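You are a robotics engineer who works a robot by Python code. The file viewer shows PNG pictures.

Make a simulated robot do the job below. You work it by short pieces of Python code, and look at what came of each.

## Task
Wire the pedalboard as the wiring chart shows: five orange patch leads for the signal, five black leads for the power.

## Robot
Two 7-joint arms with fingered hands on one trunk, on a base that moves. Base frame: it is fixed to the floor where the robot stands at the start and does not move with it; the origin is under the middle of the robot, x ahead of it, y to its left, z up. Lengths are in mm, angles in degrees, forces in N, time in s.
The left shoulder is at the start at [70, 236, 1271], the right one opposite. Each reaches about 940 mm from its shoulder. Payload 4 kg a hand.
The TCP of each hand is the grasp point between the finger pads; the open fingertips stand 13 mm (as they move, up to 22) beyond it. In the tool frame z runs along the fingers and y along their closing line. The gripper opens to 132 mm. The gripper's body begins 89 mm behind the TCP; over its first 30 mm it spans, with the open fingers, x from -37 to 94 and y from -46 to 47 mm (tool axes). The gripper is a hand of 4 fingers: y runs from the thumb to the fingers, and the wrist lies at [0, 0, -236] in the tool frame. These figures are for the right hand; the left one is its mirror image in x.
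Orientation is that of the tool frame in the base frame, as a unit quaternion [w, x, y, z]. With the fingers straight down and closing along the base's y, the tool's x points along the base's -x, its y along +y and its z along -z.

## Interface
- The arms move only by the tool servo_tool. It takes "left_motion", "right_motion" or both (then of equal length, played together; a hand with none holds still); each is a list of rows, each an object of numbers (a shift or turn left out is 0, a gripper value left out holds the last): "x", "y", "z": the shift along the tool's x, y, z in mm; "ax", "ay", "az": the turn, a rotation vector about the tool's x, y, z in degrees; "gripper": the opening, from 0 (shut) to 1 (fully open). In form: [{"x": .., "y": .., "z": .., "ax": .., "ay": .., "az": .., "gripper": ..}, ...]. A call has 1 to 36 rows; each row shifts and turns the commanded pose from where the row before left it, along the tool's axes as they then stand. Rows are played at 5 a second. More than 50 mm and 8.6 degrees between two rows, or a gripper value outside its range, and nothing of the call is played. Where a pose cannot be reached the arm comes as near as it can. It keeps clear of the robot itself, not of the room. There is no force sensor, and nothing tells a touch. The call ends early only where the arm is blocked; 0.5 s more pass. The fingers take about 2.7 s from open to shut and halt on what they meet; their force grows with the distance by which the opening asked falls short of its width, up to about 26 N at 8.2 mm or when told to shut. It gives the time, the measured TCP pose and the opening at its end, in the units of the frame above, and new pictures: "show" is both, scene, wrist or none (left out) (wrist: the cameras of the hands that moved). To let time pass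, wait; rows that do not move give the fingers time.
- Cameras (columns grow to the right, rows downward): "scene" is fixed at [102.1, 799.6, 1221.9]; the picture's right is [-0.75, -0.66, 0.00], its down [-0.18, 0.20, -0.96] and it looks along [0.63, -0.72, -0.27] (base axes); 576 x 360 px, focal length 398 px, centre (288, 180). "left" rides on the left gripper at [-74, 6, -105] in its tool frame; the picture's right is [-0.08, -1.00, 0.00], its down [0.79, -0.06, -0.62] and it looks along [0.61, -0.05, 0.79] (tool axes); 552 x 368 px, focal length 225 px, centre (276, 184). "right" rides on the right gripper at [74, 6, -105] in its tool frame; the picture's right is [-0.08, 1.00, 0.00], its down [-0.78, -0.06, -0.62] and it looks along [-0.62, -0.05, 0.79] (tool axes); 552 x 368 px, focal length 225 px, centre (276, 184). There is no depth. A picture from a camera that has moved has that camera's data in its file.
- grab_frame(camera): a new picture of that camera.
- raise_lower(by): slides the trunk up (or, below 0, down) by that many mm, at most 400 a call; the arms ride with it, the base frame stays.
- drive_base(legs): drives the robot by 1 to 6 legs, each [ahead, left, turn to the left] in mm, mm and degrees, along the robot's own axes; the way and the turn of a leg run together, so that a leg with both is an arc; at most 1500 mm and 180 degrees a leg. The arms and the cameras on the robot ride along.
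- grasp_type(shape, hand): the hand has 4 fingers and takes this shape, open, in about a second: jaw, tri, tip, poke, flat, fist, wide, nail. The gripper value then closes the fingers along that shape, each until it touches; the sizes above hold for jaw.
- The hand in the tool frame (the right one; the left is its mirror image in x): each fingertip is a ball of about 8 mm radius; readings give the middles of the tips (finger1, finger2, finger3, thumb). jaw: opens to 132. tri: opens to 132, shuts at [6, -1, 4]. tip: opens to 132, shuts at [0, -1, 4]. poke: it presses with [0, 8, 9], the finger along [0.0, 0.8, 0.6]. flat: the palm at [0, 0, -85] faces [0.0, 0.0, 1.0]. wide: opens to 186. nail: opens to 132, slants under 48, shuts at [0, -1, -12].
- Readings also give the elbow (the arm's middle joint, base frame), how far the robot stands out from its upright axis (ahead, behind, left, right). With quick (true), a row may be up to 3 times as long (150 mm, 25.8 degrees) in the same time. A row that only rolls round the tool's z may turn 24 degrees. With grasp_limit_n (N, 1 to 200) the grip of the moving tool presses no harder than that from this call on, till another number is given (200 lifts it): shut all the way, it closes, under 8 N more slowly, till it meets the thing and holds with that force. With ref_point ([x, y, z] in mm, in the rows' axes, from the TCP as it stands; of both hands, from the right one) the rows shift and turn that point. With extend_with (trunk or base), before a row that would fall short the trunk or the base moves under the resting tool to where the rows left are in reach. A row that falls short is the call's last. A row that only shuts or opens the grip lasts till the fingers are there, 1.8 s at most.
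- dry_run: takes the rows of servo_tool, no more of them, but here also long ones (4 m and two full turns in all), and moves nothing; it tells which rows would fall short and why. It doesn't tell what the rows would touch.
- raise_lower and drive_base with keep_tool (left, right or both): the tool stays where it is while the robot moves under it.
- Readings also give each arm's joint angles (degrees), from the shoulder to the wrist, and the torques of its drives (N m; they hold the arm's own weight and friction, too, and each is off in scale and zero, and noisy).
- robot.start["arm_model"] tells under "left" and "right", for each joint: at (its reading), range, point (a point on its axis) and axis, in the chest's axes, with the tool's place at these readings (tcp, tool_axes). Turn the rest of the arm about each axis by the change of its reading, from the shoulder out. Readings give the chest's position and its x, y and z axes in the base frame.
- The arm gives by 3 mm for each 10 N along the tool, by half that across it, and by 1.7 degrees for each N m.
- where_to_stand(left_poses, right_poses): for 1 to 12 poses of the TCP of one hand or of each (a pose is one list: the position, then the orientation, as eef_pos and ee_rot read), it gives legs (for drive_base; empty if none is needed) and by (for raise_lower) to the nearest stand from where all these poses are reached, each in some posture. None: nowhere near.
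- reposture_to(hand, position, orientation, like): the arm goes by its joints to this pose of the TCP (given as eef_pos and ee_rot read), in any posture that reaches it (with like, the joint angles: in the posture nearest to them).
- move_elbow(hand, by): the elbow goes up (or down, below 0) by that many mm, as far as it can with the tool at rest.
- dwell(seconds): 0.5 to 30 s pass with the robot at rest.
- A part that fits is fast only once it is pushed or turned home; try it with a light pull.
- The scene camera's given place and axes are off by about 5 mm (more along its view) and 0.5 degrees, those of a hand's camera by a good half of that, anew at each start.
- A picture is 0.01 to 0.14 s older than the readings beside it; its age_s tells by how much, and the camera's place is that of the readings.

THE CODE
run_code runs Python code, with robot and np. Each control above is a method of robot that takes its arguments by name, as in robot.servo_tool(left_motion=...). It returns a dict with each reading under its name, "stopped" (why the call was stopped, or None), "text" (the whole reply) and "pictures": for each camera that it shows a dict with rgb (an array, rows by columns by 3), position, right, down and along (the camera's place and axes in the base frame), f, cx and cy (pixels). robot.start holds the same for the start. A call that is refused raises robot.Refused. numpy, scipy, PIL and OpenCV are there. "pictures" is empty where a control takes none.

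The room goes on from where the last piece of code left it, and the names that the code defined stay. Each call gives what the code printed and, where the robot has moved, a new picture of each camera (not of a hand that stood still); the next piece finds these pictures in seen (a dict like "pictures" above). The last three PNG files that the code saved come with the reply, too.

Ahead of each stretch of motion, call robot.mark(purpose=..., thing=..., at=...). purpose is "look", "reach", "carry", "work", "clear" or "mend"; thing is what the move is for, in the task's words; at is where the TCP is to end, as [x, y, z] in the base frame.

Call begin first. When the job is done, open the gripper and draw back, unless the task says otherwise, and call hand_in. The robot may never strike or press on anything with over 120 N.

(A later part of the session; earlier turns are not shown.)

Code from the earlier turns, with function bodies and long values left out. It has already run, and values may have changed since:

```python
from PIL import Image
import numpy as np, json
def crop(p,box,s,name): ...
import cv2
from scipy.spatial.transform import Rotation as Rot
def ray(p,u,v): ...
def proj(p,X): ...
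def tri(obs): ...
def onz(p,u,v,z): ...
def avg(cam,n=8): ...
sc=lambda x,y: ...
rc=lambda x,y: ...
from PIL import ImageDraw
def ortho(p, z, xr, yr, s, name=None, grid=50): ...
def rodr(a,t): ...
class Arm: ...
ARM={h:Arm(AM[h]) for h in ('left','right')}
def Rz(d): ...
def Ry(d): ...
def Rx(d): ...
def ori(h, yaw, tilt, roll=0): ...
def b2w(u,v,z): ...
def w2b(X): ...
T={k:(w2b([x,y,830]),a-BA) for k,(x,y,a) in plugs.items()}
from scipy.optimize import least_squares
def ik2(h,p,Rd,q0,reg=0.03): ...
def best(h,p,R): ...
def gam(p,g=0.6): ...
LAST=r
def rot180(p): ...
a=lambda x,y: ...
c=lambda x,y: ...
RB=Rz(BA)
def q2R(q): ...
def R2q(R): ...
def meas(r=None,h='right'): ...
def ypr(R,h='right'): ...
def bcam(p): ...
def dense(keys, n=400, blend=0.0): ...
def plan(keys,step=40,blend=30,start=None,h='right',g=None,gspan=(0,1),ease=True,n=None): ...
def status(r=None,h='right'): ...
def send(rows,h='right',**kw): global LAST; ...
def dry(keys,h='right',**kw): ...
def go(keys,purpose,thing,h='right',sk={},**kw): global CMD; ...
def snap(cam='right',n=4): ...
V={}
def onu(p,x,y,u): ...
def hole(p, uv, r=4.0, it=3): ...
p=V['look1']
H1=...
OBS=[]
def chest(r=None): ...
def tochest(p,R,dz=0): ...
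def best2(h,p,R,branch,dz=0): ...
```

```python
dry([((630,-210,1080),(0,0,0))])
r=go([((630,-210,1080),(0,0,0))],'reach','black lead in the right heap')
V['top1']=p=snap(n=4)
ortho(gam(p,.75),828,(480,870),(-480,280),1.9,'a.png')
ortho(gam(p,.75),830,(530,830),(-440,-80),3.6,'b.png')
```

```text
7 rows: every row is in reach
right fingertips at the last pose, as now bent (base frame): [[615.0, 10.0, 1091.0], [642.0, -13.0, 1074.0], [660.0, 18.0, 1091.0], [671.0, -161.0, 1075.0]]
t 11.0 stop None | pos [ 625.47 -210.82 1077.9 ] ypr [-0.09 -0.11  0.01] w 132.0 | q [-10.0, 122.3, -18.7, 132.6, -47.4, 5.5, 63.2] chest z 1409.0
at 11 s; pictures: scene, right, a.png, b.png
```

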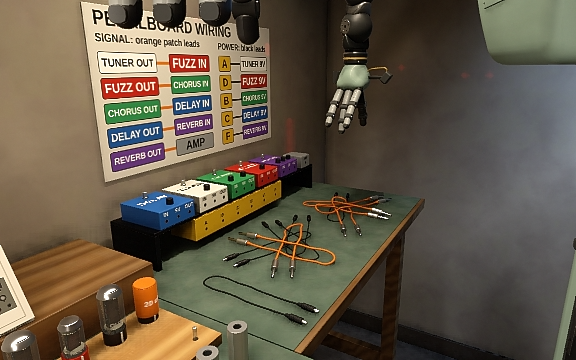

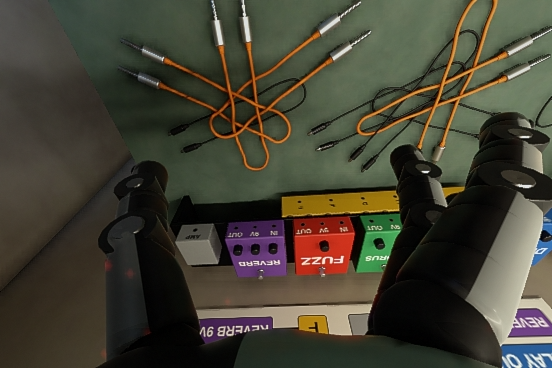

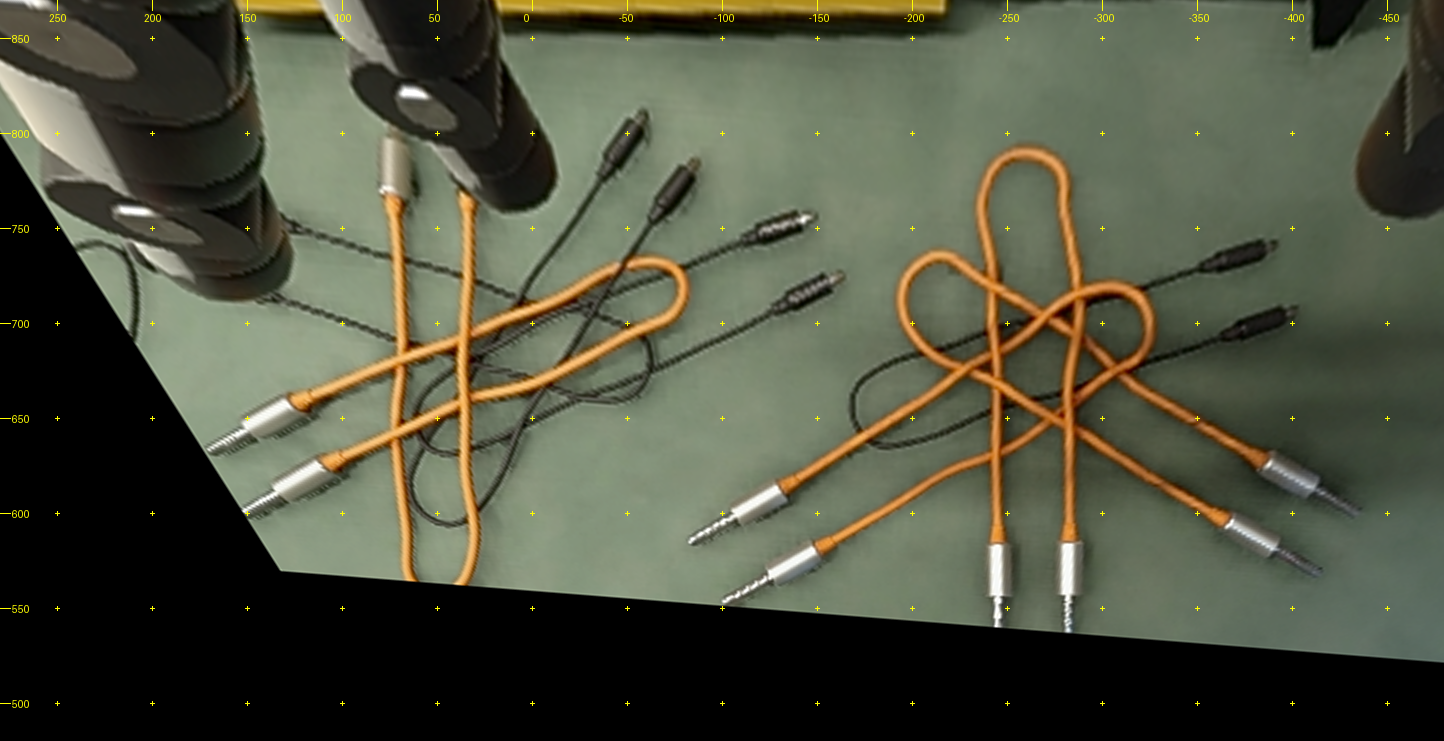

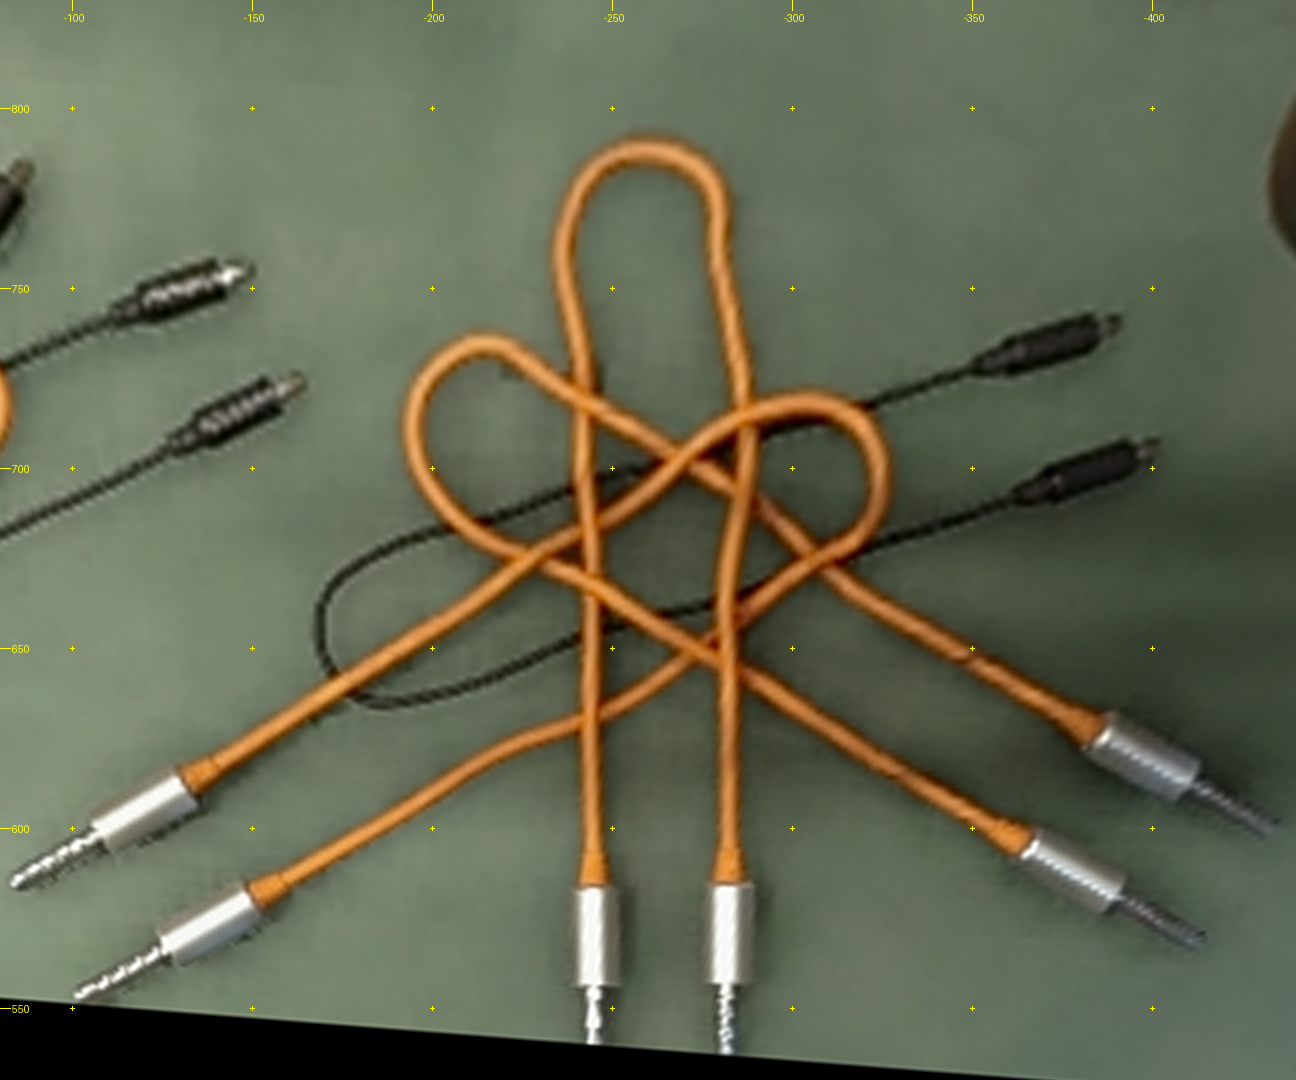

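```python
q0=np.array(LAST['right_joint angles']);c,C=chest()
for pp,e in [((660,-340,1040),(-50,10,0)),((660,-340,1040),(-30,0,0)),((670,-350,1000),(-55,20,0))]:
  pc,Rc=tochest(pp,ori('right',*e))
  for seed in ([45,40,-60,90,-45,-45,0],[30,75,-50,120,-45,-30,70],[0,60,-20,120,-45,-60,70]):
    q,err,m,el=ik2('right',pc,Rc,np.array(seed,float),reg=0.003)
    path=np.array([c+C@ARM['right'].fk(q0+(q-q0)*t)[0] for t in np.linspace(0,1,7)])
    print(pp,e,q.round(),round(err,1),round(m),'\n',path.round().tolist())
```

```text
(660, -340, 1040) (-50, 10, 0) [  7. 113. -42. 120. -50.  -5.  93.] 0.0 24 
 [[623.0, -212.0, 1078.0], [634.0, -233.0, 1074.0], [644.0, -255.0, 1069.0], [651.0, -277.0, 1063.0], [656.0, -298.0, 1056.0], [659.0, -319.0, 1048.0], [660.0, -340.0, 1040.0]]
(660, -340, 1040) (-50, 10, 0) [ 15. 110. -46. 120. -56.  -7.  91.] 0.0 24 
 [[623.0, -212.0, 1078.0], [636.0, -236.0, 1076.0], [645.0, -260.0, 1072.0], [652.0, -282.0, 1066.0], [657.0, -303.0, 1059.0], [659.0, -322.0, 1050.0], [660.0, -340.0, 1040.0]]
(660, -340, 1040) (-50, 10, 0) [  4. 114. -41. 120. -49.  -5.  93.] 0.0 24 
 [[623.0, -212.0, 1078.0], [634.0, -233.0, 1073.0], [643.0, -254.0, 1068.0], [650.0, -275.0, 1062.0], [655.0, -297.0, 1055.0], [659.0, -319.0, 1048.0], [660.0, -340.0, 1040.0]]
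(660, -340, 1040) (-30, 0, 0) [ 28. 105. -52. 111. -63.   4.  63.] 0.0 21 
 [[623.0, -212.0, 1078.0], [639.0, -242.0, 1079.0], [649.0, -269.0, 1077.0], [655.0, -293.0, 1071.0], [659.0, -313.0, 1063.0], [660.0, -328.0, 1052.0], [660.0, -340.0, 1040.0]]
(660, -340, 1040) (-30, 0, 0) [ 12. 110. -43. 112. -55.   7.  66.] 0.0 29 
 [[623.0, -212.0, 1078.0], [636.0, -236.0, 1076.0], [646.0, -259.0, 1072.0], [653.0, -281.0, 1066.0], [658.0, -302.0, 1059.0], [660.0, -322.0, 1050.0], [660.0, -340.0, 1040.0]]
(660, -340, 1040) (-30, 0, 0) [  5. 113. -40. 113. -50.   9.  67.] 0.0 31 
 [[623.0, -212.0, 1078.0], [635.0, -233.0, 1074.0], [644.0, -254.0, 1069.0], [651.0, -276.0, 1063.0], [656.0, -298.0, 1057.0], [659.0, -319.0, 1049.0], [660.0, -340.0, 1040.0]]
(670, -350, 1000) (-55, 20, 0) [ -5. 106. -34. 120. -52. -23. 101.] 0.0 24 
 [[623.0, -212.0, 1078.0], [638.0, -233.0, 1066.0], [650.0, -256.0, 1053.0], [660.0, -279.0, 1040.0], [666.0, -303.0, 1027.0], [669.0, -327.0, 1014.0], [670.0, -350.0, 1000.0]]
(670, -350, 1000) (-55, 20, 0) [  9. 102. -43. 119. -58. -25.  99.] 0.0 25 
 [[623.0, -212.0, 1078.0], [639.0, -238.0, 1068.0], [652.0, -264.0, 1057.0], [661.0, -289.0, 1044.0], [666.0, -312.0, 1030.0], [669.0, -332.0, 1015.0], [670.0, -350.0, 1000.0]]
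(670, -350, 1000) (-55, 20, 0) [ -6. 107. -33. 120. -51. -23. 101.] 0.0 24 
 [[623.0, -212.0, 1078.0], [638.0, -233.0, 1066.0], [650.0, -255.0, 1053.0], [659.0, -279.0, 1040.0], [666.0, -302.0, 1027.0], [669.0, -326.0, 1013.0], [670.0, -350.0, 1000.0]]
at 11 s; pictures: none, as the robot has not moved
```

```python
for pp,e in [((675,-335,935),(-69,30,0))]:
  pc,Rc=tochest(pp,ori('right',*e))
  for seed in ([45,40,-60,90,-45,-45,0],[30,75,-50,120,-45,-30,70],[0,60,-20,120,-45,-60,70],[-7,55,-11,86,-56,-68,73]):
   for reg in (0.003,0.03):
    q,err,m,el=ik2('right',pc,Rc,np.array(seed,float),reg=reg)
    path=np.array([c+C@ARM['right'].fk(q0+(q-q0)*t)[0] for t in np.linspace(0,1,7)])
    print(pp,e,q.round(),round(err,1),round(m),(c+C@el).round(),'\n',path.round().tolist())
```

```text
(675, -335, 935) (-69, 30, 0) [ 20.  79. -49. 109. -81. -46. 121.] 0.0 3 [ 483. -408. 1330.] 
 [[623.0, -212.0, 1078.0], [646.0, -254.0, 1059.0], [659.0, -291.0, 1035.0], [663.0, -318.0, 1009.0], [665.0, -335.0, 982.0], [667.0, -341.0, 956.0], [675.0, -335.0, 935.0]]
(675, -335, 935) (-69, 30, 0) [ 60.  81. -95. 110. -75. -42. 124.] 0.1 9 [ 506. -402. 1363.] 
 [[623.0, -212.0, 1078.0], [637.0, -268.0, 1059.0], [637.0, -307.0, 1029.0], [633.0, -329.0, 994.0], [634.0, -336.0, 962.0], [646.0, -336.0, 940.0], [675.0, -335.0, 935.0]]
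(675, -335, 935) (-69, 30, 0) [ 47.  81. -81. 110. -77. -43. 123.] 0.0 7 [ 500. -404. 1354.] 
 [[623.0, -212.0, 1078.0], [640.0, -264.0, 1060.0], [644.0, -304.0, 1032.0], [643.0, -329.0, 1000.0], [644.0, -340.0, 970.0], [653.0, -340.0, 946.0], [675.0, -335.0, 935.0]]
(675, -335, 935) (-69, 30, 0) [ 60.  81. -95. 110. -75. -42. 124.] 0.1 9 [ 506. -402. 1363.] 
 [[623.0, -212.0, 1078.0], [637.0, -268.0, 1059.0], [637.0, -307.0, 1029.0], [633.0, -329.0, 994.0], [634.0, -336.0, 962.0], [646.0, -336.0, 940.0], [675.0, -335.0, 935.0]]
(675, -335, 935) (-69, 30, 0) [ 40.  80. -73. 110. -78. -44. 122.] 0.0 6 [ 496. -405. 1349.] 
 [[623.0, -212.0, 1078.0], [642.0, -262.0, 1060.0], [648.0, -302.0, 1034.0], [648.0, -328.0, 1003.0], [649.0, -340.0, 974.0], [656.0, -342.0, 949.0], [675.0, -335.0, 935.0]]
(675, -335, 935) (-69, 30, 0) [ 60.  81. -95. 110. -75. -42. 124.] 0.1 9 [ 506. -402. 1363.] 
 [[623.0, -212.0, 1078.0], [637.0, -268.0, 1059.0], [637.0, -307.0, 1029.0], [633.0, -329.0, 994.0], [634.0, -336.0, 962.0], [646.0, -336.0, 940.0], [675.0, -335.0, 935.0]]
(675, -335, 935) (-69, 30, 0) [-16.  16.  35. 114. -44. -95.  15.] 0.0 20 [ 295. -244. 1087.] 
 [[623.0, -212.0, 1078.0], [709.0, -142.0, 1067.0], [787.0, -112.0, 1086.0], [841.0, -140.0, 1103.0], [850.0, -213.0, 1086.0], [795.0, -293.0, 1024.0], [675.0, -335.0, 935.0]]
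(675, -335, 935) (-69, 30, 0) [-21.  20.  28. 115. -19. -94.  -0.] 0.0 21 [ 281. -270. 1100.] 
 [[623.0, -212.0, 1078.0], [708.0, -130.0, 1064.0], [788.0, -93.0, 1085.0], [845.0, -121.0, 1104.0], [856.0, -200.0, 1088.0], [800.0, -288.0, 1025.0], [675.0, -335.0, 935.0]]
at 11 s; pictures: none, as the robot has not moved
```

```python
r=dry([((683,-345,895),(-69,35,0)),((699,-381,834),(-69,35,0)),((699,-381,880),(-69,35,0)),((780,-183,870),(0,35,10)),((826,-183,866),(0,35,10))],step=45)
r=dry([((683,-345,895),(-69,35,0)),((699,-381,834),(-69,35,0)),((699,-381,880),(-69,35,0)),((780,-183,870),(0,35,10)),((826,120,866),(0,35,10))],step=45)
```

```text
23 rows: every row is in reach
right fingertips at the last pose, as now bent (base frame): [[804.0, 74.0, 881.0], [837.0, 52.0, 876.0], [841.0, 77.0, 907.0], [865.0, -93.0, 851.0]]
29 rows: every row is in reach
right fingertips at the last pose, as now bent (base frame): [[746.0, 372.0, 881.0], [779.0, 350.0, 876.0], [784.0, 374.0, 908.0], [807.0, 205.0, 851.0]]
at 11 s; pictures: scene
```

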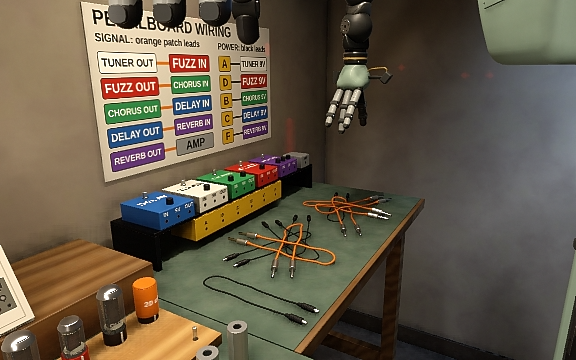

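```python
def camR(p):return np.array([p['right'],p['down'],p['along']]).T
p0=robot.start['pictures']['right'];Rt=q2R(robot.start['right_ee_rot'])
print(Rt.T@(p0['position']-np.array(robot.start['right_eef_pos'])),'\n',np.round(Rt.T@camR(p0),4).tolist())
pm,Rm=meas();p=rot180(V['top1'])
print(Rm.T@(p['position']-pm),'\n',np.round(Rm.T@camR(p),4).tolist())
g=robot.grab_frame(camera='right');print(g['text'],g['taken'])
print(LAST['text'])
```

```text
[  75.11    7.   -105.05] 
 [[-0.0763, -0.7839, -0.6162], [0.9971, -0.0599, -0.0472], [0.0, -0.618, 0.7862]]
[  74.5     6.09 -105.45] 
 [[-0.0768, -0.7846, -0.6153], [0.9971, -0.0599, -0.0481], [0.0009, -0.6172, 0.7869]]
taken 
clock: 11.0
left_eef_pos: [319.7, 612.7, 1252.2]
left_ee_rot: [-0.001, -0.277, 0.961, 0.0]
left_gripper_width: 131.8
left_shape: jaw
left_fingertips: [[-22.8, 74.3, 4.7], [0.2, 73.8, 5.2], [22.9, 73.9, 5.0], [-0.4, -76.2, 3.9]]
left_joint angles: [-14.9, 133.9, 22.2, 126.6, -62.9, 33.5, -120.3]
left_joint torques: [11.09, 8.53, 5.84, -4.11, 0.01, -0.08, -0.17]
left_elbow: [31.0, 605.6, 1644.8]
right_eef_pos: [654.2, -87.6, 1077.9]
right_ee_rot: [-0.001, -0.095, 0.995, 0.0]
right_gripper_width: 132.0
right_shape: tip
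right_fingertips: [[22.4, 101.7, -11.5], [-0.1, 74.3, 5.4], [-22.8, 101.9, -11.5], [-0.6, -75.9, 4.0]]
right_joint angles: [-10.0, 122.3, -18.7, 132.6, -47.4, 5.5, 63.2]
right_joint torques: [8.4, 15.16, 5.45, -0.93, 0.05, 0.01, 0.07]
right_elbow: [542.7, -269.0, 1580.3]
right joints allow a turn about the tool's z of: [110.0, -240.0]
trunk travel left (down, up): [-889.0, 51.0]
robot x, y, heading: [149.2, 110.5, 31.9]
stands out: [512.0, 288.0, 560.0, 618.0]
chest position: [150.1, 113.3, 1409.0]
chest axes: [[0.8478, 0.5302, -0.0021], [-0.5302, 0.8478, 0.0004], [0.002, 0.0008, 1.0]]
at 11 s; pictures: none, as the robot has not moved
```

```python
PIN=np.array([0,-1,4.5])
def tcp(P,e,h='right'):return np.array(P,float)-ori(h,*e)@PIN
def key(P,e):return (tcp(P,e),e)
def pinch(r=None):
    p,R=meas(r);return p+R@PIN
e=(-69,35,0)
r=go([key((684,-347,877),e)],'reach','black lead for F to REVERB 9V',g=30/132)
print('cmd',CMD[0],r['right_fingertips'])
V['pre1']=p=snap(n=4)
crop(gam(p,.7),(0,0,552,368),2.6,'a.png')
ortho(gam(p,.7),827,(660,780),(-440,-300),8,'b.png',grid=10)
```

```text
t 14.2 stop None | pos [ 685.27 -343.36  881.6 ] ypr [-68.81  35.1   -0.02] w 29.8 | q [-4.6, 62.1, -18.5, 98.7, -80.0, -65.6, 103.9] chest z 1409.0
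cmd [ 684.01 -344.23  880.69] [[22.4, 101.7, -11.5], [0.7, 20.3, 3.3], [-22.8, 101.9, -11.5], [-0.1, -23.3, 2.9]]
at 14 s; pictures: scene, right, a.png, b.png
```

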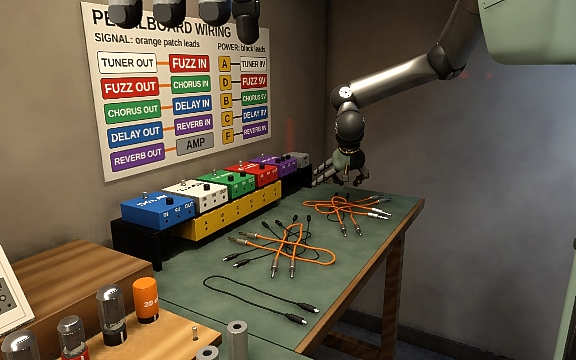

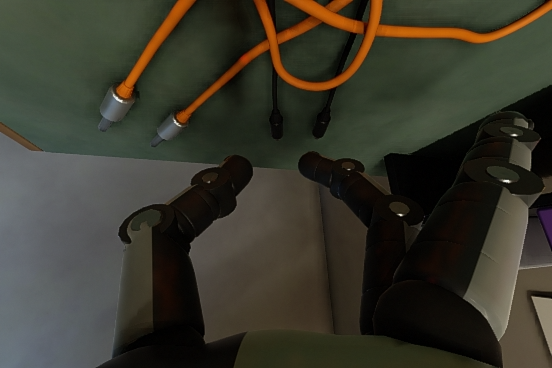

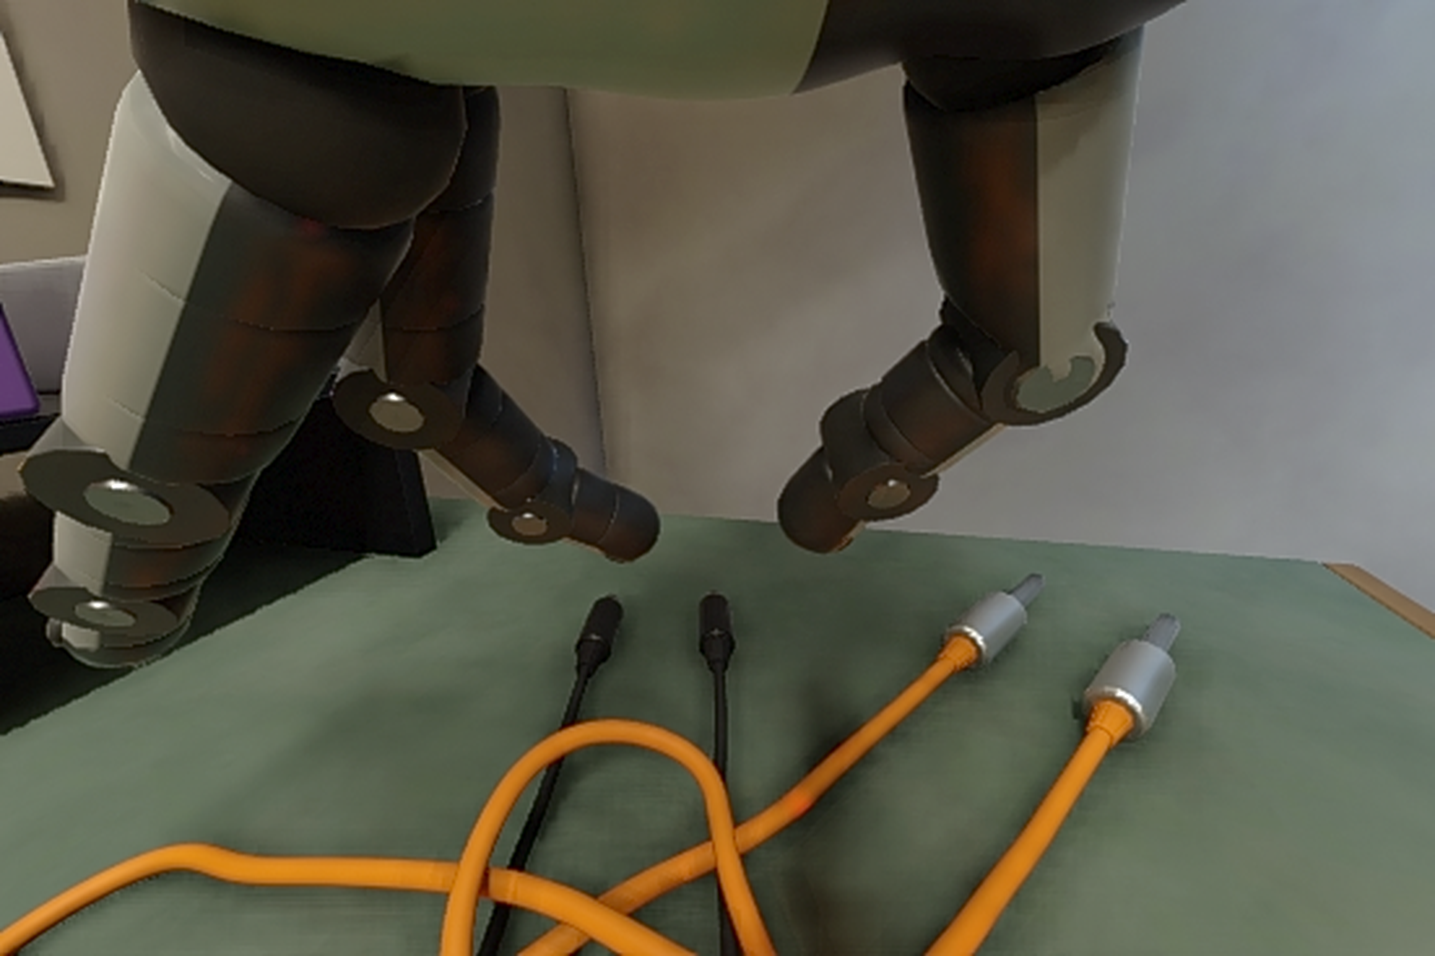

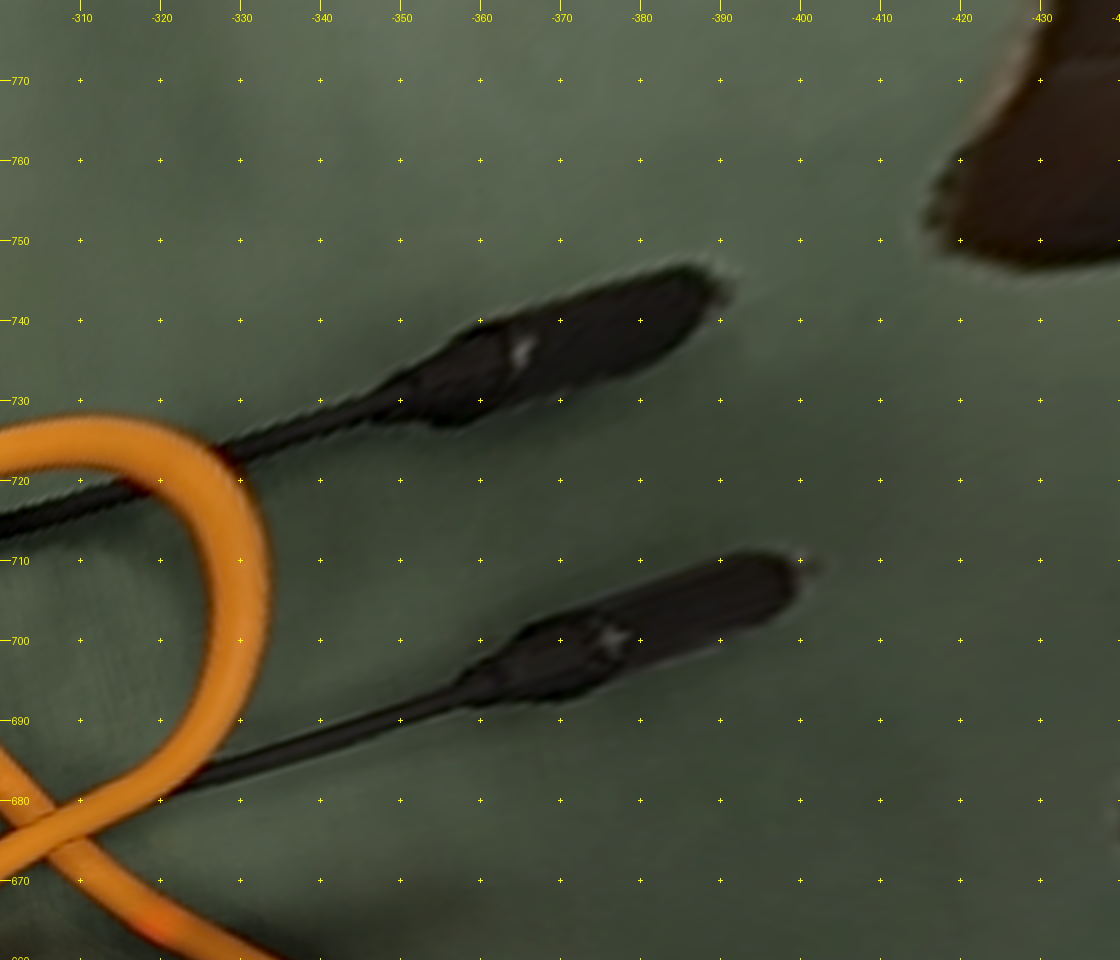

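```python
CP=np.array([74.5,6.2,-105.2]);CR=np.array([[-0.0765,-0.7843,-0.6157],[0.9971,-0.0599,-0.0477],[0.0004,-0.6176,0.7865]])
TC=dict(position=CP,right=-CR[:,0],down=-CR[:,1],along=CR[:,2],f=224.6,cx=276.,cy=184.)
for n,(x,y),xp in [('f2 tip',(625,525),0),('f2 dip',(528,522),9),('f2 pip',(397,412),10),('th tip',(818,514),0),('th dip',(889,493),9),('th pip',(1055,385),10),('f1 dip',(103,613),32),('f1 pip',(126,503),33)]:
    print(n,onu(TC,x/2.6,y/2.6,xp))
print(proj(TC,np.array(LAST['right_fingertips']))*2.6)
im=Image.fromarray(gam(p,.55)['rgb']).crop((130,130,440,260)).resize((310*4,130*4),Image.LANCZOS);d=ImageDraw.Draw(im)
for X in LAST['right_fingertips']:
    uv=(proj(TC,X)-[130,130])*4;rr=8*224.6/((np.array(X)-CP)@TC['along'])*4
    d.ellipse([uv[0]-rr,uv[1]-rr,uv[0]+rr,uv[1]+rr],outline=(0,255,0))
im.save('a.png')
```

```text
f2 tip [ 0.   21.38  4.97]
f2 dip [  9.    37.77 -11.48]
f2 pip [ 10.    48.77 -43.32]
th tip [  0.   -22.74   5.47]
th dip [  9.   -32.49 -13.64]
th pip [ 10.   -52.42 -41.57]
f1 dip [ 32.    89.93 -28.58]
f1 pip [ 33.    66.86 -54.1 ]
[[145.01 609.52]
 [628.96 523.16]
 [251.91 420.88]
 [822.01 507.02]]
at 14 s; pictures: a.png
```

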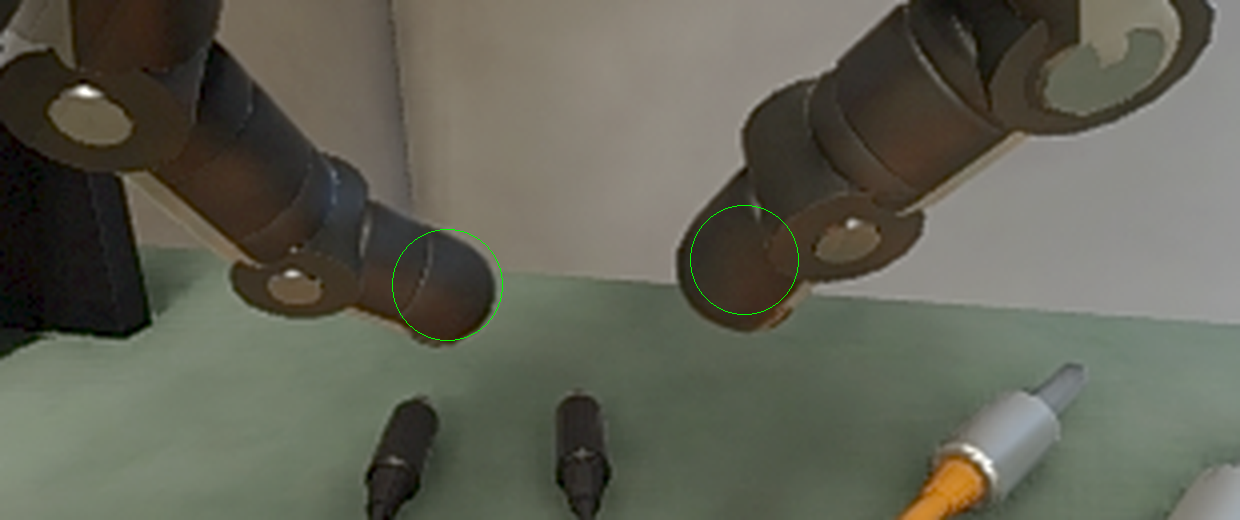

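```python
def sockets(ub=847.,up=851.,vb=-1.7,vp=-31.,zb=863.,zp=919.,pb=60.,pp=118.,ds=33.5,va=-375.,dyaw=0.):
    D={}
    for i,k in enumerate('ABCDEF'):D[k]=np.array([ub,vb+(2-i)*pb,zb])
    for i,k in enumerate(['dly','tun','cho','fuz','rev']):
        for j,s in enumerate('I9O'):D[k+s]=np.array([up,vp+(2-i)*pp+(1-j)*ds,zp])
    D['amp']=np.array([up,va,zp])
    for k in D:D[k][0]-=np.radians(dyaw)*D[k][1]
    return D
SK=sockets()
def show(p,box,s,name,pts=None,g=.7,rad=6):
    im=Image.fromarray(gam(p,g)['rgb']).crop(box).resize((int((box[2]-box[0])*s),int((box[3]-box[1])*s)),Image.LANCZOS);d=ImageDraw.Draw(im)
    for k,X in (pts or {}).items():
        X=np.asarray(X,float)
        if len(X)==3 and (X-p['position'])@p['along']<5:continue
        uv=((proj(p,X) if len(X)==3 else X)-box[:2])*s
        for a,b in((1,0),(-1,0),(0,1),(0,-1)):d.line([uv[0]+a*rad*.5,uv[1]+b*rad*.5,uv[0]+a*rad*1.5,uv[1]+b*rad*1.5],fill=(0,255,255))
        d.text((uv[0]+rad,uv[1]+rad),str(k),fill=(0,255,255))
    if name:im.save(name)
    return im
show(V['top1'],(140,90,390,200),5.6,'a.png',SK)
show(V['top1'],(130,180,450,368),4.4,'b.png')
show(V['pre1'],(210,210,480,310),5.2,'c.png',g=.5)
```

```text
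at 14 s; pictures: a.png, b.png, c.png
```

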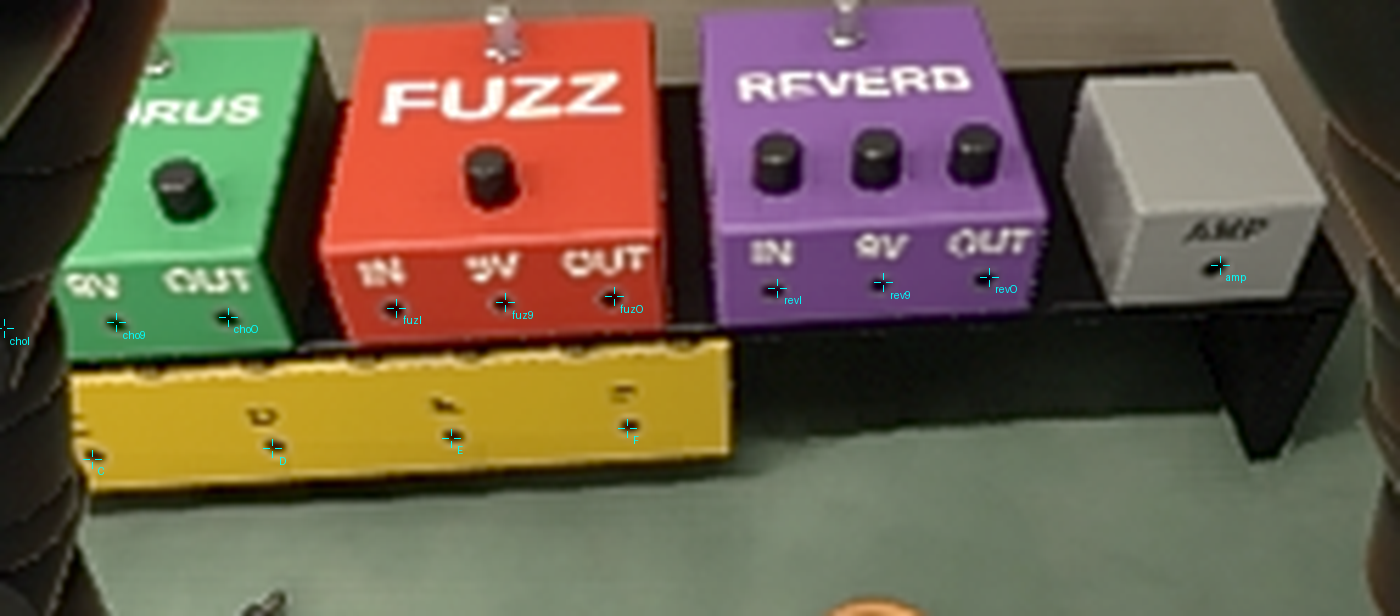

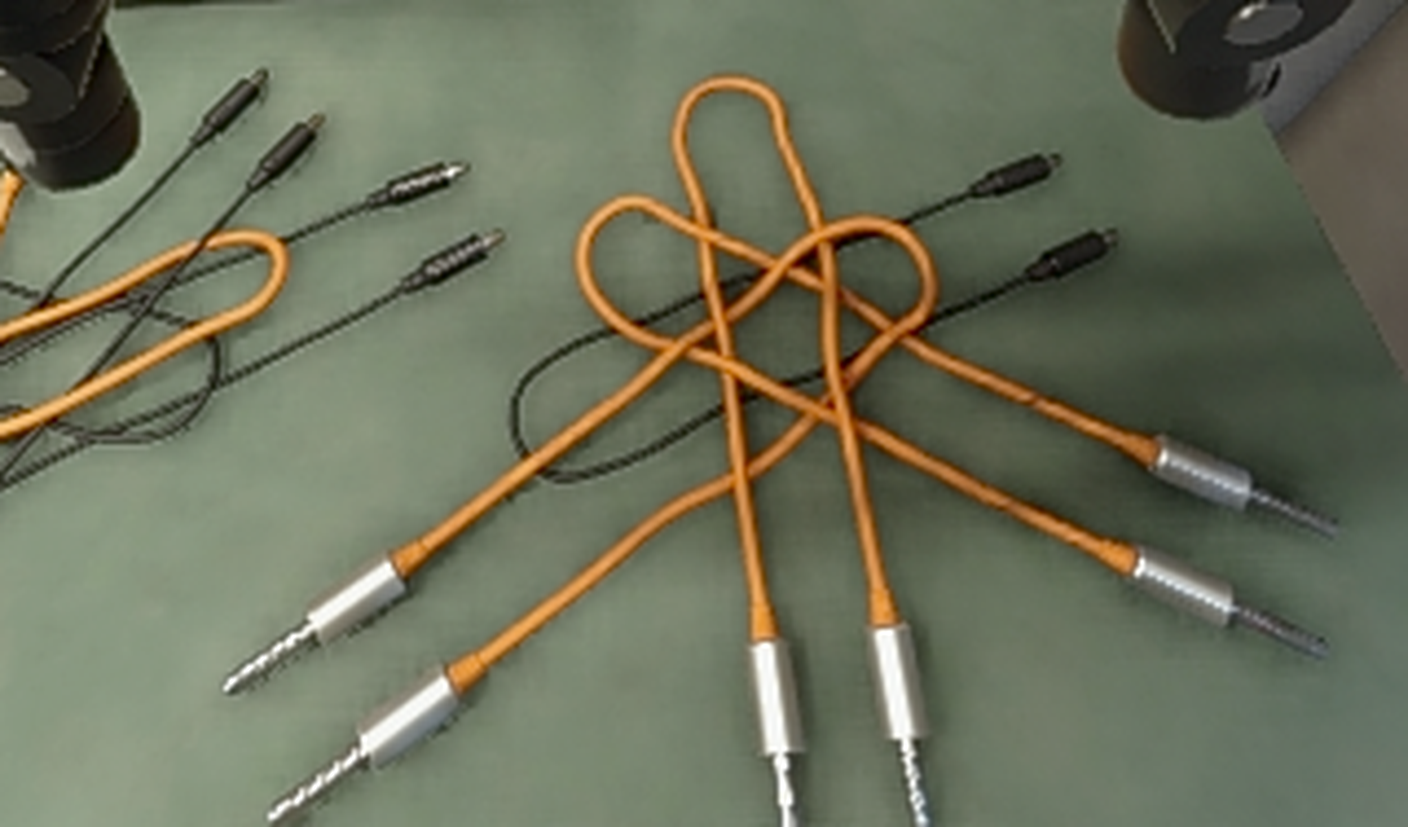

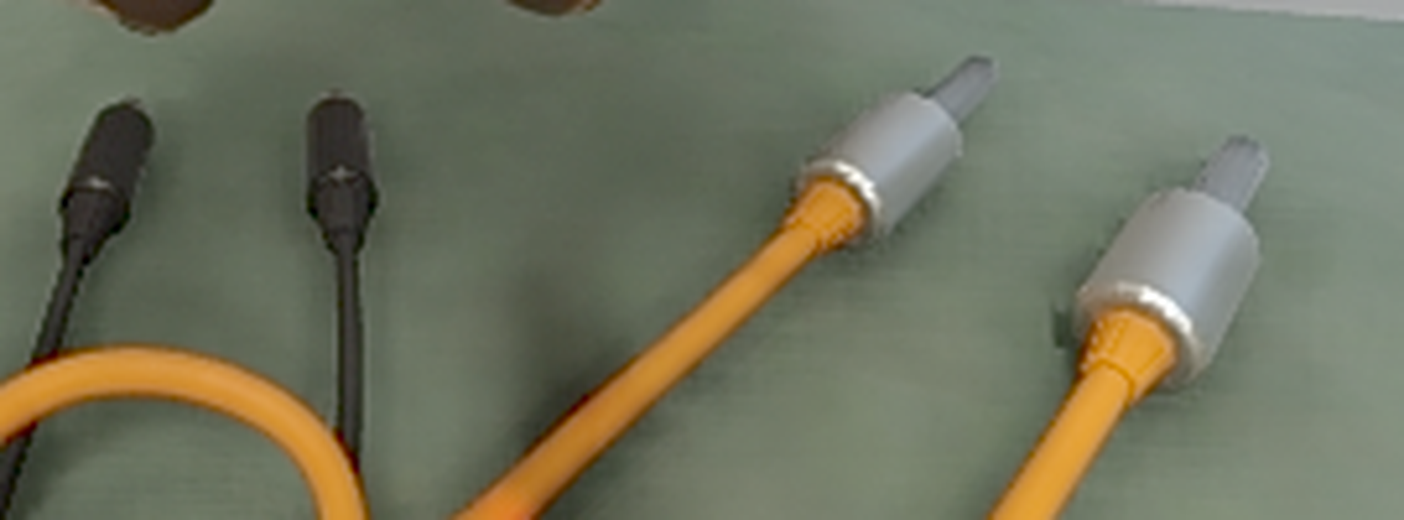

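```python
for k in ['cho9','choO','fuzI','fuz9','fuzO','revI','rev9','revO','amp','D','E','F']:
    uv,_=hole(V['top1'],proj(V['top1'],SK[k]),r=3);OBS.append(('top1',k,uv))
t1=lambda x,y:('top1',np.array([130+x/4.4,180+y/4.4]))
p1=lambda x,y:('pre1',np.array([210+x/5.2,210+y/5.2]))
l1=lambda x,y:('look1',np.array([150+x/5,140+y/5]))
TIE=[[t1(1333,528),p1(978,72)],[t1(1323,651),p1(1243,158)],[t1(1158,452),p1(837,205)],[t1(1136,560),p1(1135,338)],[t1(995,184),p1(96,205)],[t1(1050,265),p1(342,198)],
     [t1(263,75),l1(455,588)],[t1(319,120),l1(560,650)],[t1(465,168),l1(848,720)],[t1(500,237),l1(963,845)]]
for t in TIE:print(tri([(V[n],*uv) for n,uv in t]))
def corr(p,d):
    # d: shift (mm) and turn (deg) in the picture's own axes (as rotated by 180)
    M=camR(p);q=dict(p);q['position']=p['position']+M@d[:3];M2=M@Rot.from_rotvec(np.radians(d[3:6])).as_matrix()
    q['right'],q['down'],q['along']=M2.T
    return q
B0=np.array([847.,851,-1.7,-31,863,919,60,118,33.5,-375,0])
FT=[]  # fingertip sightings: (tool xyz, pixel)
FT+=[(np.array([0.2,20.6,3.6]),np.array([130+441/4,130+291/4])),(np.array([0,-23.2,3.2]),np.array([130+741/4,130+268/4]))]
def bundle(verbose=True,sp=0.8,sr=0.1):
    names=sorted(set([o[0] for o in OBS]+[n for t in TIE for n,_ in t]))
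    X0=np.array([tri([(V[n],*uv) for n,uv in t])[0] for t in TIE]).reshape(-1,3)
    x0=np.r_[np.zeros(6),B0,np.zeros(6*len(names)),X0.ravel()]
    def f(x):
        d=x[:6];K=sockets(*x[6:17]);e=x[17:17+6*len(names)].reshape(-1,6);X=x[17+6*len(names):].reshape(-1,3)
        cams={n:corr(V[n],d+e[i]) for i,n in enumerate(names)}
        res=[d/[2.5,2.5,2.5,.3,.3,.3],(e/[sp,sp,sp,sr,sr,sr]).ravel()]
        for n,k,uv in OBS:res.append((proj(cams[n],K[k])-uv)/.25)
        for t,P in zip(TIE,X):
            for n,uv in t:res.append((proj(cams[n],P)-uv)/.7)
        tc=corr(TC,d)
        for P,uv in FT:res.append((proj(tc,P)-uv)/1.0)
        return np.concatenate(res)
    s=least_squares(f,x0,loss='soft_l1',f_scale=2);x=s.x
    sd=np.sqrt(np.diag(np.linalg.inv(s.jac.T@s.jac)))
    if verbose:
        print('cam',x[:6],sd[:6]);print('board',x[6:17],'\n   sd',sd[6:17]);print('rms',np.sqrt(np.mean(s.fun**2)))
        print(x[17+6*len(names):].reshape(-1,3)[:,2])
    return x[:6],x[6:17],dict(zip(names,x[17:17+6*len(names)].reshape(-1,6)))
DC,BP,EV=bundle();SK=sockets(*BP);print(EV)
```

```text
(array([ 601.12, -436.36,  825.07]), [0.3, 0.3])
(array([ 568.41, -416.46,  824.2 ]), [0.2, 0.2])
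(array([ 628.13, -388.27,  825.04]), [0.1, 0.1])
(array([ 596.47, -367.99,  824.63]), [0.5, 0.5])
(array([ 734.65, -363.31,  824.41]), [0.8, 0.8])
(array([ 698.73, -374.52,  823.89]), [0.7, 0.7])
(array([811.41, -57.95, 824.71]), [0.2, 0.2])
(array([786.15, -85.15, 824.62]), [0.1, 0.1])
(array([ 757.71, -148.  ,  825.07]), [0.0, 0.0])
(array([ 726.06, -162.62,  824.31]), [0.1, 0.1])
cam [ 0.58 -0.92  1.28 -0.01 -0.03  0.01] [0.53 0.69 1.23 0.23 0.17 0.13]
board [ 848.68  848.58   -2.86  -32.82  863.24  921.26   60.03  116.08   33.04 -371.1    -0.08] 
   sd [2.52 2.29 1.52 1.32 2.09 1.69 0.47 0.8  0.26 1.91 0.2 ]
rms 0.1670241089805242
[827.25 826.3  827.62 827.14 827.   826.72 826.47 826.33 826.55 825.69]
{'look1': array([ 0.03, -0.03,  0.11,  0.  ,  0.  ,  0.01]), 'pre1': array([ 0.02, -0.06,  0.13,  0.  ,  0.01,  0.  ]), 'top1': array([-0.18,  0.12, -0.08, -0.01, -0.02, -0.01])}
at 14 s; pictures: none, as the robot has not moved
```

```python
def cv(n):return corr(V[n],DC)
GEO={'K':dict(r=5.,L=24.,rt=2.7,Lt=9.5,Lboot=9.,rb=(3.8,2.1),rc=1.5),'O':dict(r=6.5,L=28.,rt=3.1,Lt=30.,Lboot=9.,rb=(4.5,3.),rc=2.25)}
def pdir(yaw,pitch=0):
    y,p=np.radians([yaw,pitch]);return np.array([np.cos(y)*np.cos(p),np.sin(y)*np.cos(p),np.sin(p)])
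def circ(C,a,r,n=32):
    e1=np.cross(a,[0,0,1.]);e1/=np.linalg.norm(e1);e2=np.cross(a,e1);t=np.linspace(0,2*np.pi,n,endpoint=False)
    return C+r*(np.outer(np.cos(t),e1)+np.outer(np.sin(t),e2))
def parts(kind,F,a):
    # F: centre of the barrel's front face, a: pointing direction
    G=GEO[kind];F=np.asarray(F,float);B=F-a*G['L']
    return [np.vstack([circ(F,a,G['rt']),circ(F+a*(G['Lt']-.8),a,G['rt']),circ(F+a*G['Lt'],a,G['rt']-.8)]),np.vstack([circ(F,a,G['r']),circ(B,a,G['r'])]),np.vstack([circ(B,a,G['rb'][0]),circ(B-a*G['Lboot'],a,G['rb'][1])])]
def over(p,plugs,ctr,half,s,name=None,g=.6,pts=None,both=True):
    uv=proj(p,ctr) if len(ctr)==3 else np.array(ctr)
    hx,hy=(half,half) if np.isscalar(half) else half
    box=(int(uv[0]-hx),int(uv[1]-hy),int(uv[0]-hx)+2*hx,int(uv[1]-hy)+2*hy)
    im=show(p,box,s,None,pts,g=g);d=ImageDraw.Draw(im)
    for kind,F,a in plugs:
        for P in parts(kind,F,a):
            q=((proj(p,P)-box[:2])*s).astype(np.float32);hl=cv2.convexHull(q)[:,0]
            d.line([tuple(x) for x in hl]+[tuple(hl[0])],fill=(255,0,255))
        G=GEO[kind];q=(proj(p,circ(np.asarray(F)-a*G['L'],a,G['r']))-box[:2])*s
        d.line([tuple(x) for x in q]+[tuple(q[0])],fill=(255,0,255))
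    if both:
        raw=show(p,box,s,None,None,g=g);o=Image.new('RGB',(im.width*2,im.height));o.paste(raw,(0,0));o.paste(im,(im.width,0));im=o
    if name:im.save(name)
    print('box',box,'s',s)
    return im
p=cv('top1')
for n,pts in [('K4n',[(1115,237),(1050,265)]),('K4f',[(1058,160),(995,184)]),('K3a',[(465,168),(390,194)]),('K3b',[(500,237),(422,275)]),('O3a',[(226,688),(312,627),(398,572)]),('O3b',[(270,818),(365,748),(452,684)]),('O5',[(1335,529),(1250,490),(1158,452)])]:
    X=np.array([onz(p,*t1(*q)[1],826.5) for q in pts]);print(n,X[-1],np.linalg.norm(np.diff(X,axis=0),axis=1),np.degrees(np.arctan2(*(X[0]-X[-1])[[1,0]])))
a=pdir(-69);B=onz(cv('pre1'),*p1(342,198)[1],826.3);print(B)
F=B+24*a
over(cv('pre1'),[('K',F,a)],F-10*a,25,13,'a.png',g=.45)
over(cv('top1'),[('K',F,a)],F-10*a,20,16,'b.png',g=.5)
```

```text
K4n [ 698.19 -373.5   826.5 ] [30.6] -72.2051170737848
K4f [ 733.91 -362.84  826.5 ] [30.45] -73.1455246906039
K3a [ 748.46 -119.16  826.5 ] [31.16] -72.13150013194362
K3b [ 712.88 -133.98  826.5 ] [32.32] -65.55059703752468
O3a [ 613.05 -132.2   826.5 ] [27.41 28.54] 118.71396061596437
O3b [ 581.89 -150.52  826.5 ] [28.65 28.05] 118.93298406677417
O5 [ 629.21 -387.79  826.5 ] [26.08 29.38] -119.80810635285714
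[ 698.41 -373.49  826.3 ]
box (249, 213, 299, 263) s 13
box (355, 216, 395, 256) s 16
at 14 s; pictures: a.png, b.png
```

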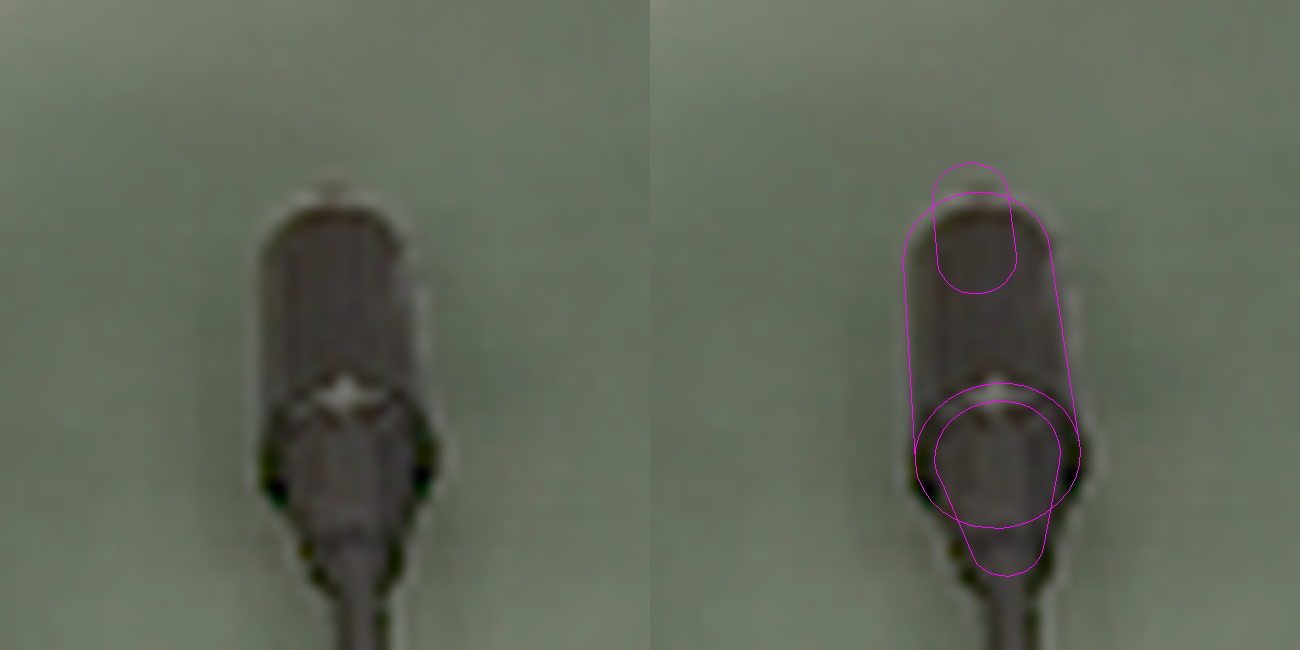

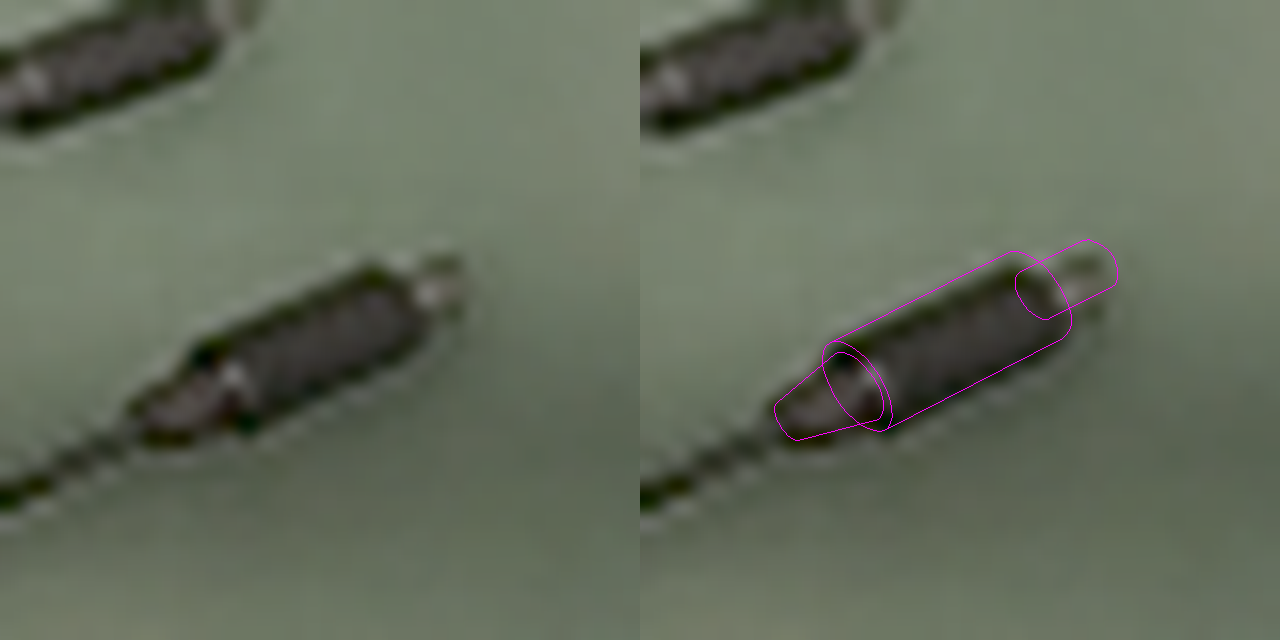

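```python
GEO['K'].update(L=22.,Lboot=10.)
PIN=np.array([0,-1.2,3.7])
a=pdir(-72);B=np.array([698.4,-373.3,826.3]);F=B+22*a
P=B+5.5*a;P[2]=830.5
e=(-72,36,0.5)
r=go([key(P,e)],'reach','black lead for F to REVERB 9V',g=22/132,gspan=(0,.5),step=16)
print('want',P,'pinch',pinch(),r['right_fingertips'],r['right_joint torques'])
V['g1']=snap(n=3)
over(cv('g1'),[('K',F,a)],F-10*a,(50,35),7,'a.png',g=.45)
```

```text
t 15.9 stop None | pos [ 702.21 -374.67  834.1 ] ypr [-72.07  36.12   0.48] w 21.6 | q [-3.2, 61.8, -24.9, 88.1, -58.8, -63.2, 88.3] chest z 1411.8
want [ 700.1  -378.53  830.5 ] pinch [ 701.76 -377.11  831.1 ] [[22.4, 101.7, -11.5], [-0.1, 19.0, 4.4], [-22.2, 100.7, -9.8], [-0.2, -19.6, 3.5]] [7.29, 16.75, 5.87, 2.53, 0.18, 0.0, 0.09]
box (227, 169, 327, 239) s 7
at 16 s; pictures: scene, right, a.png
```

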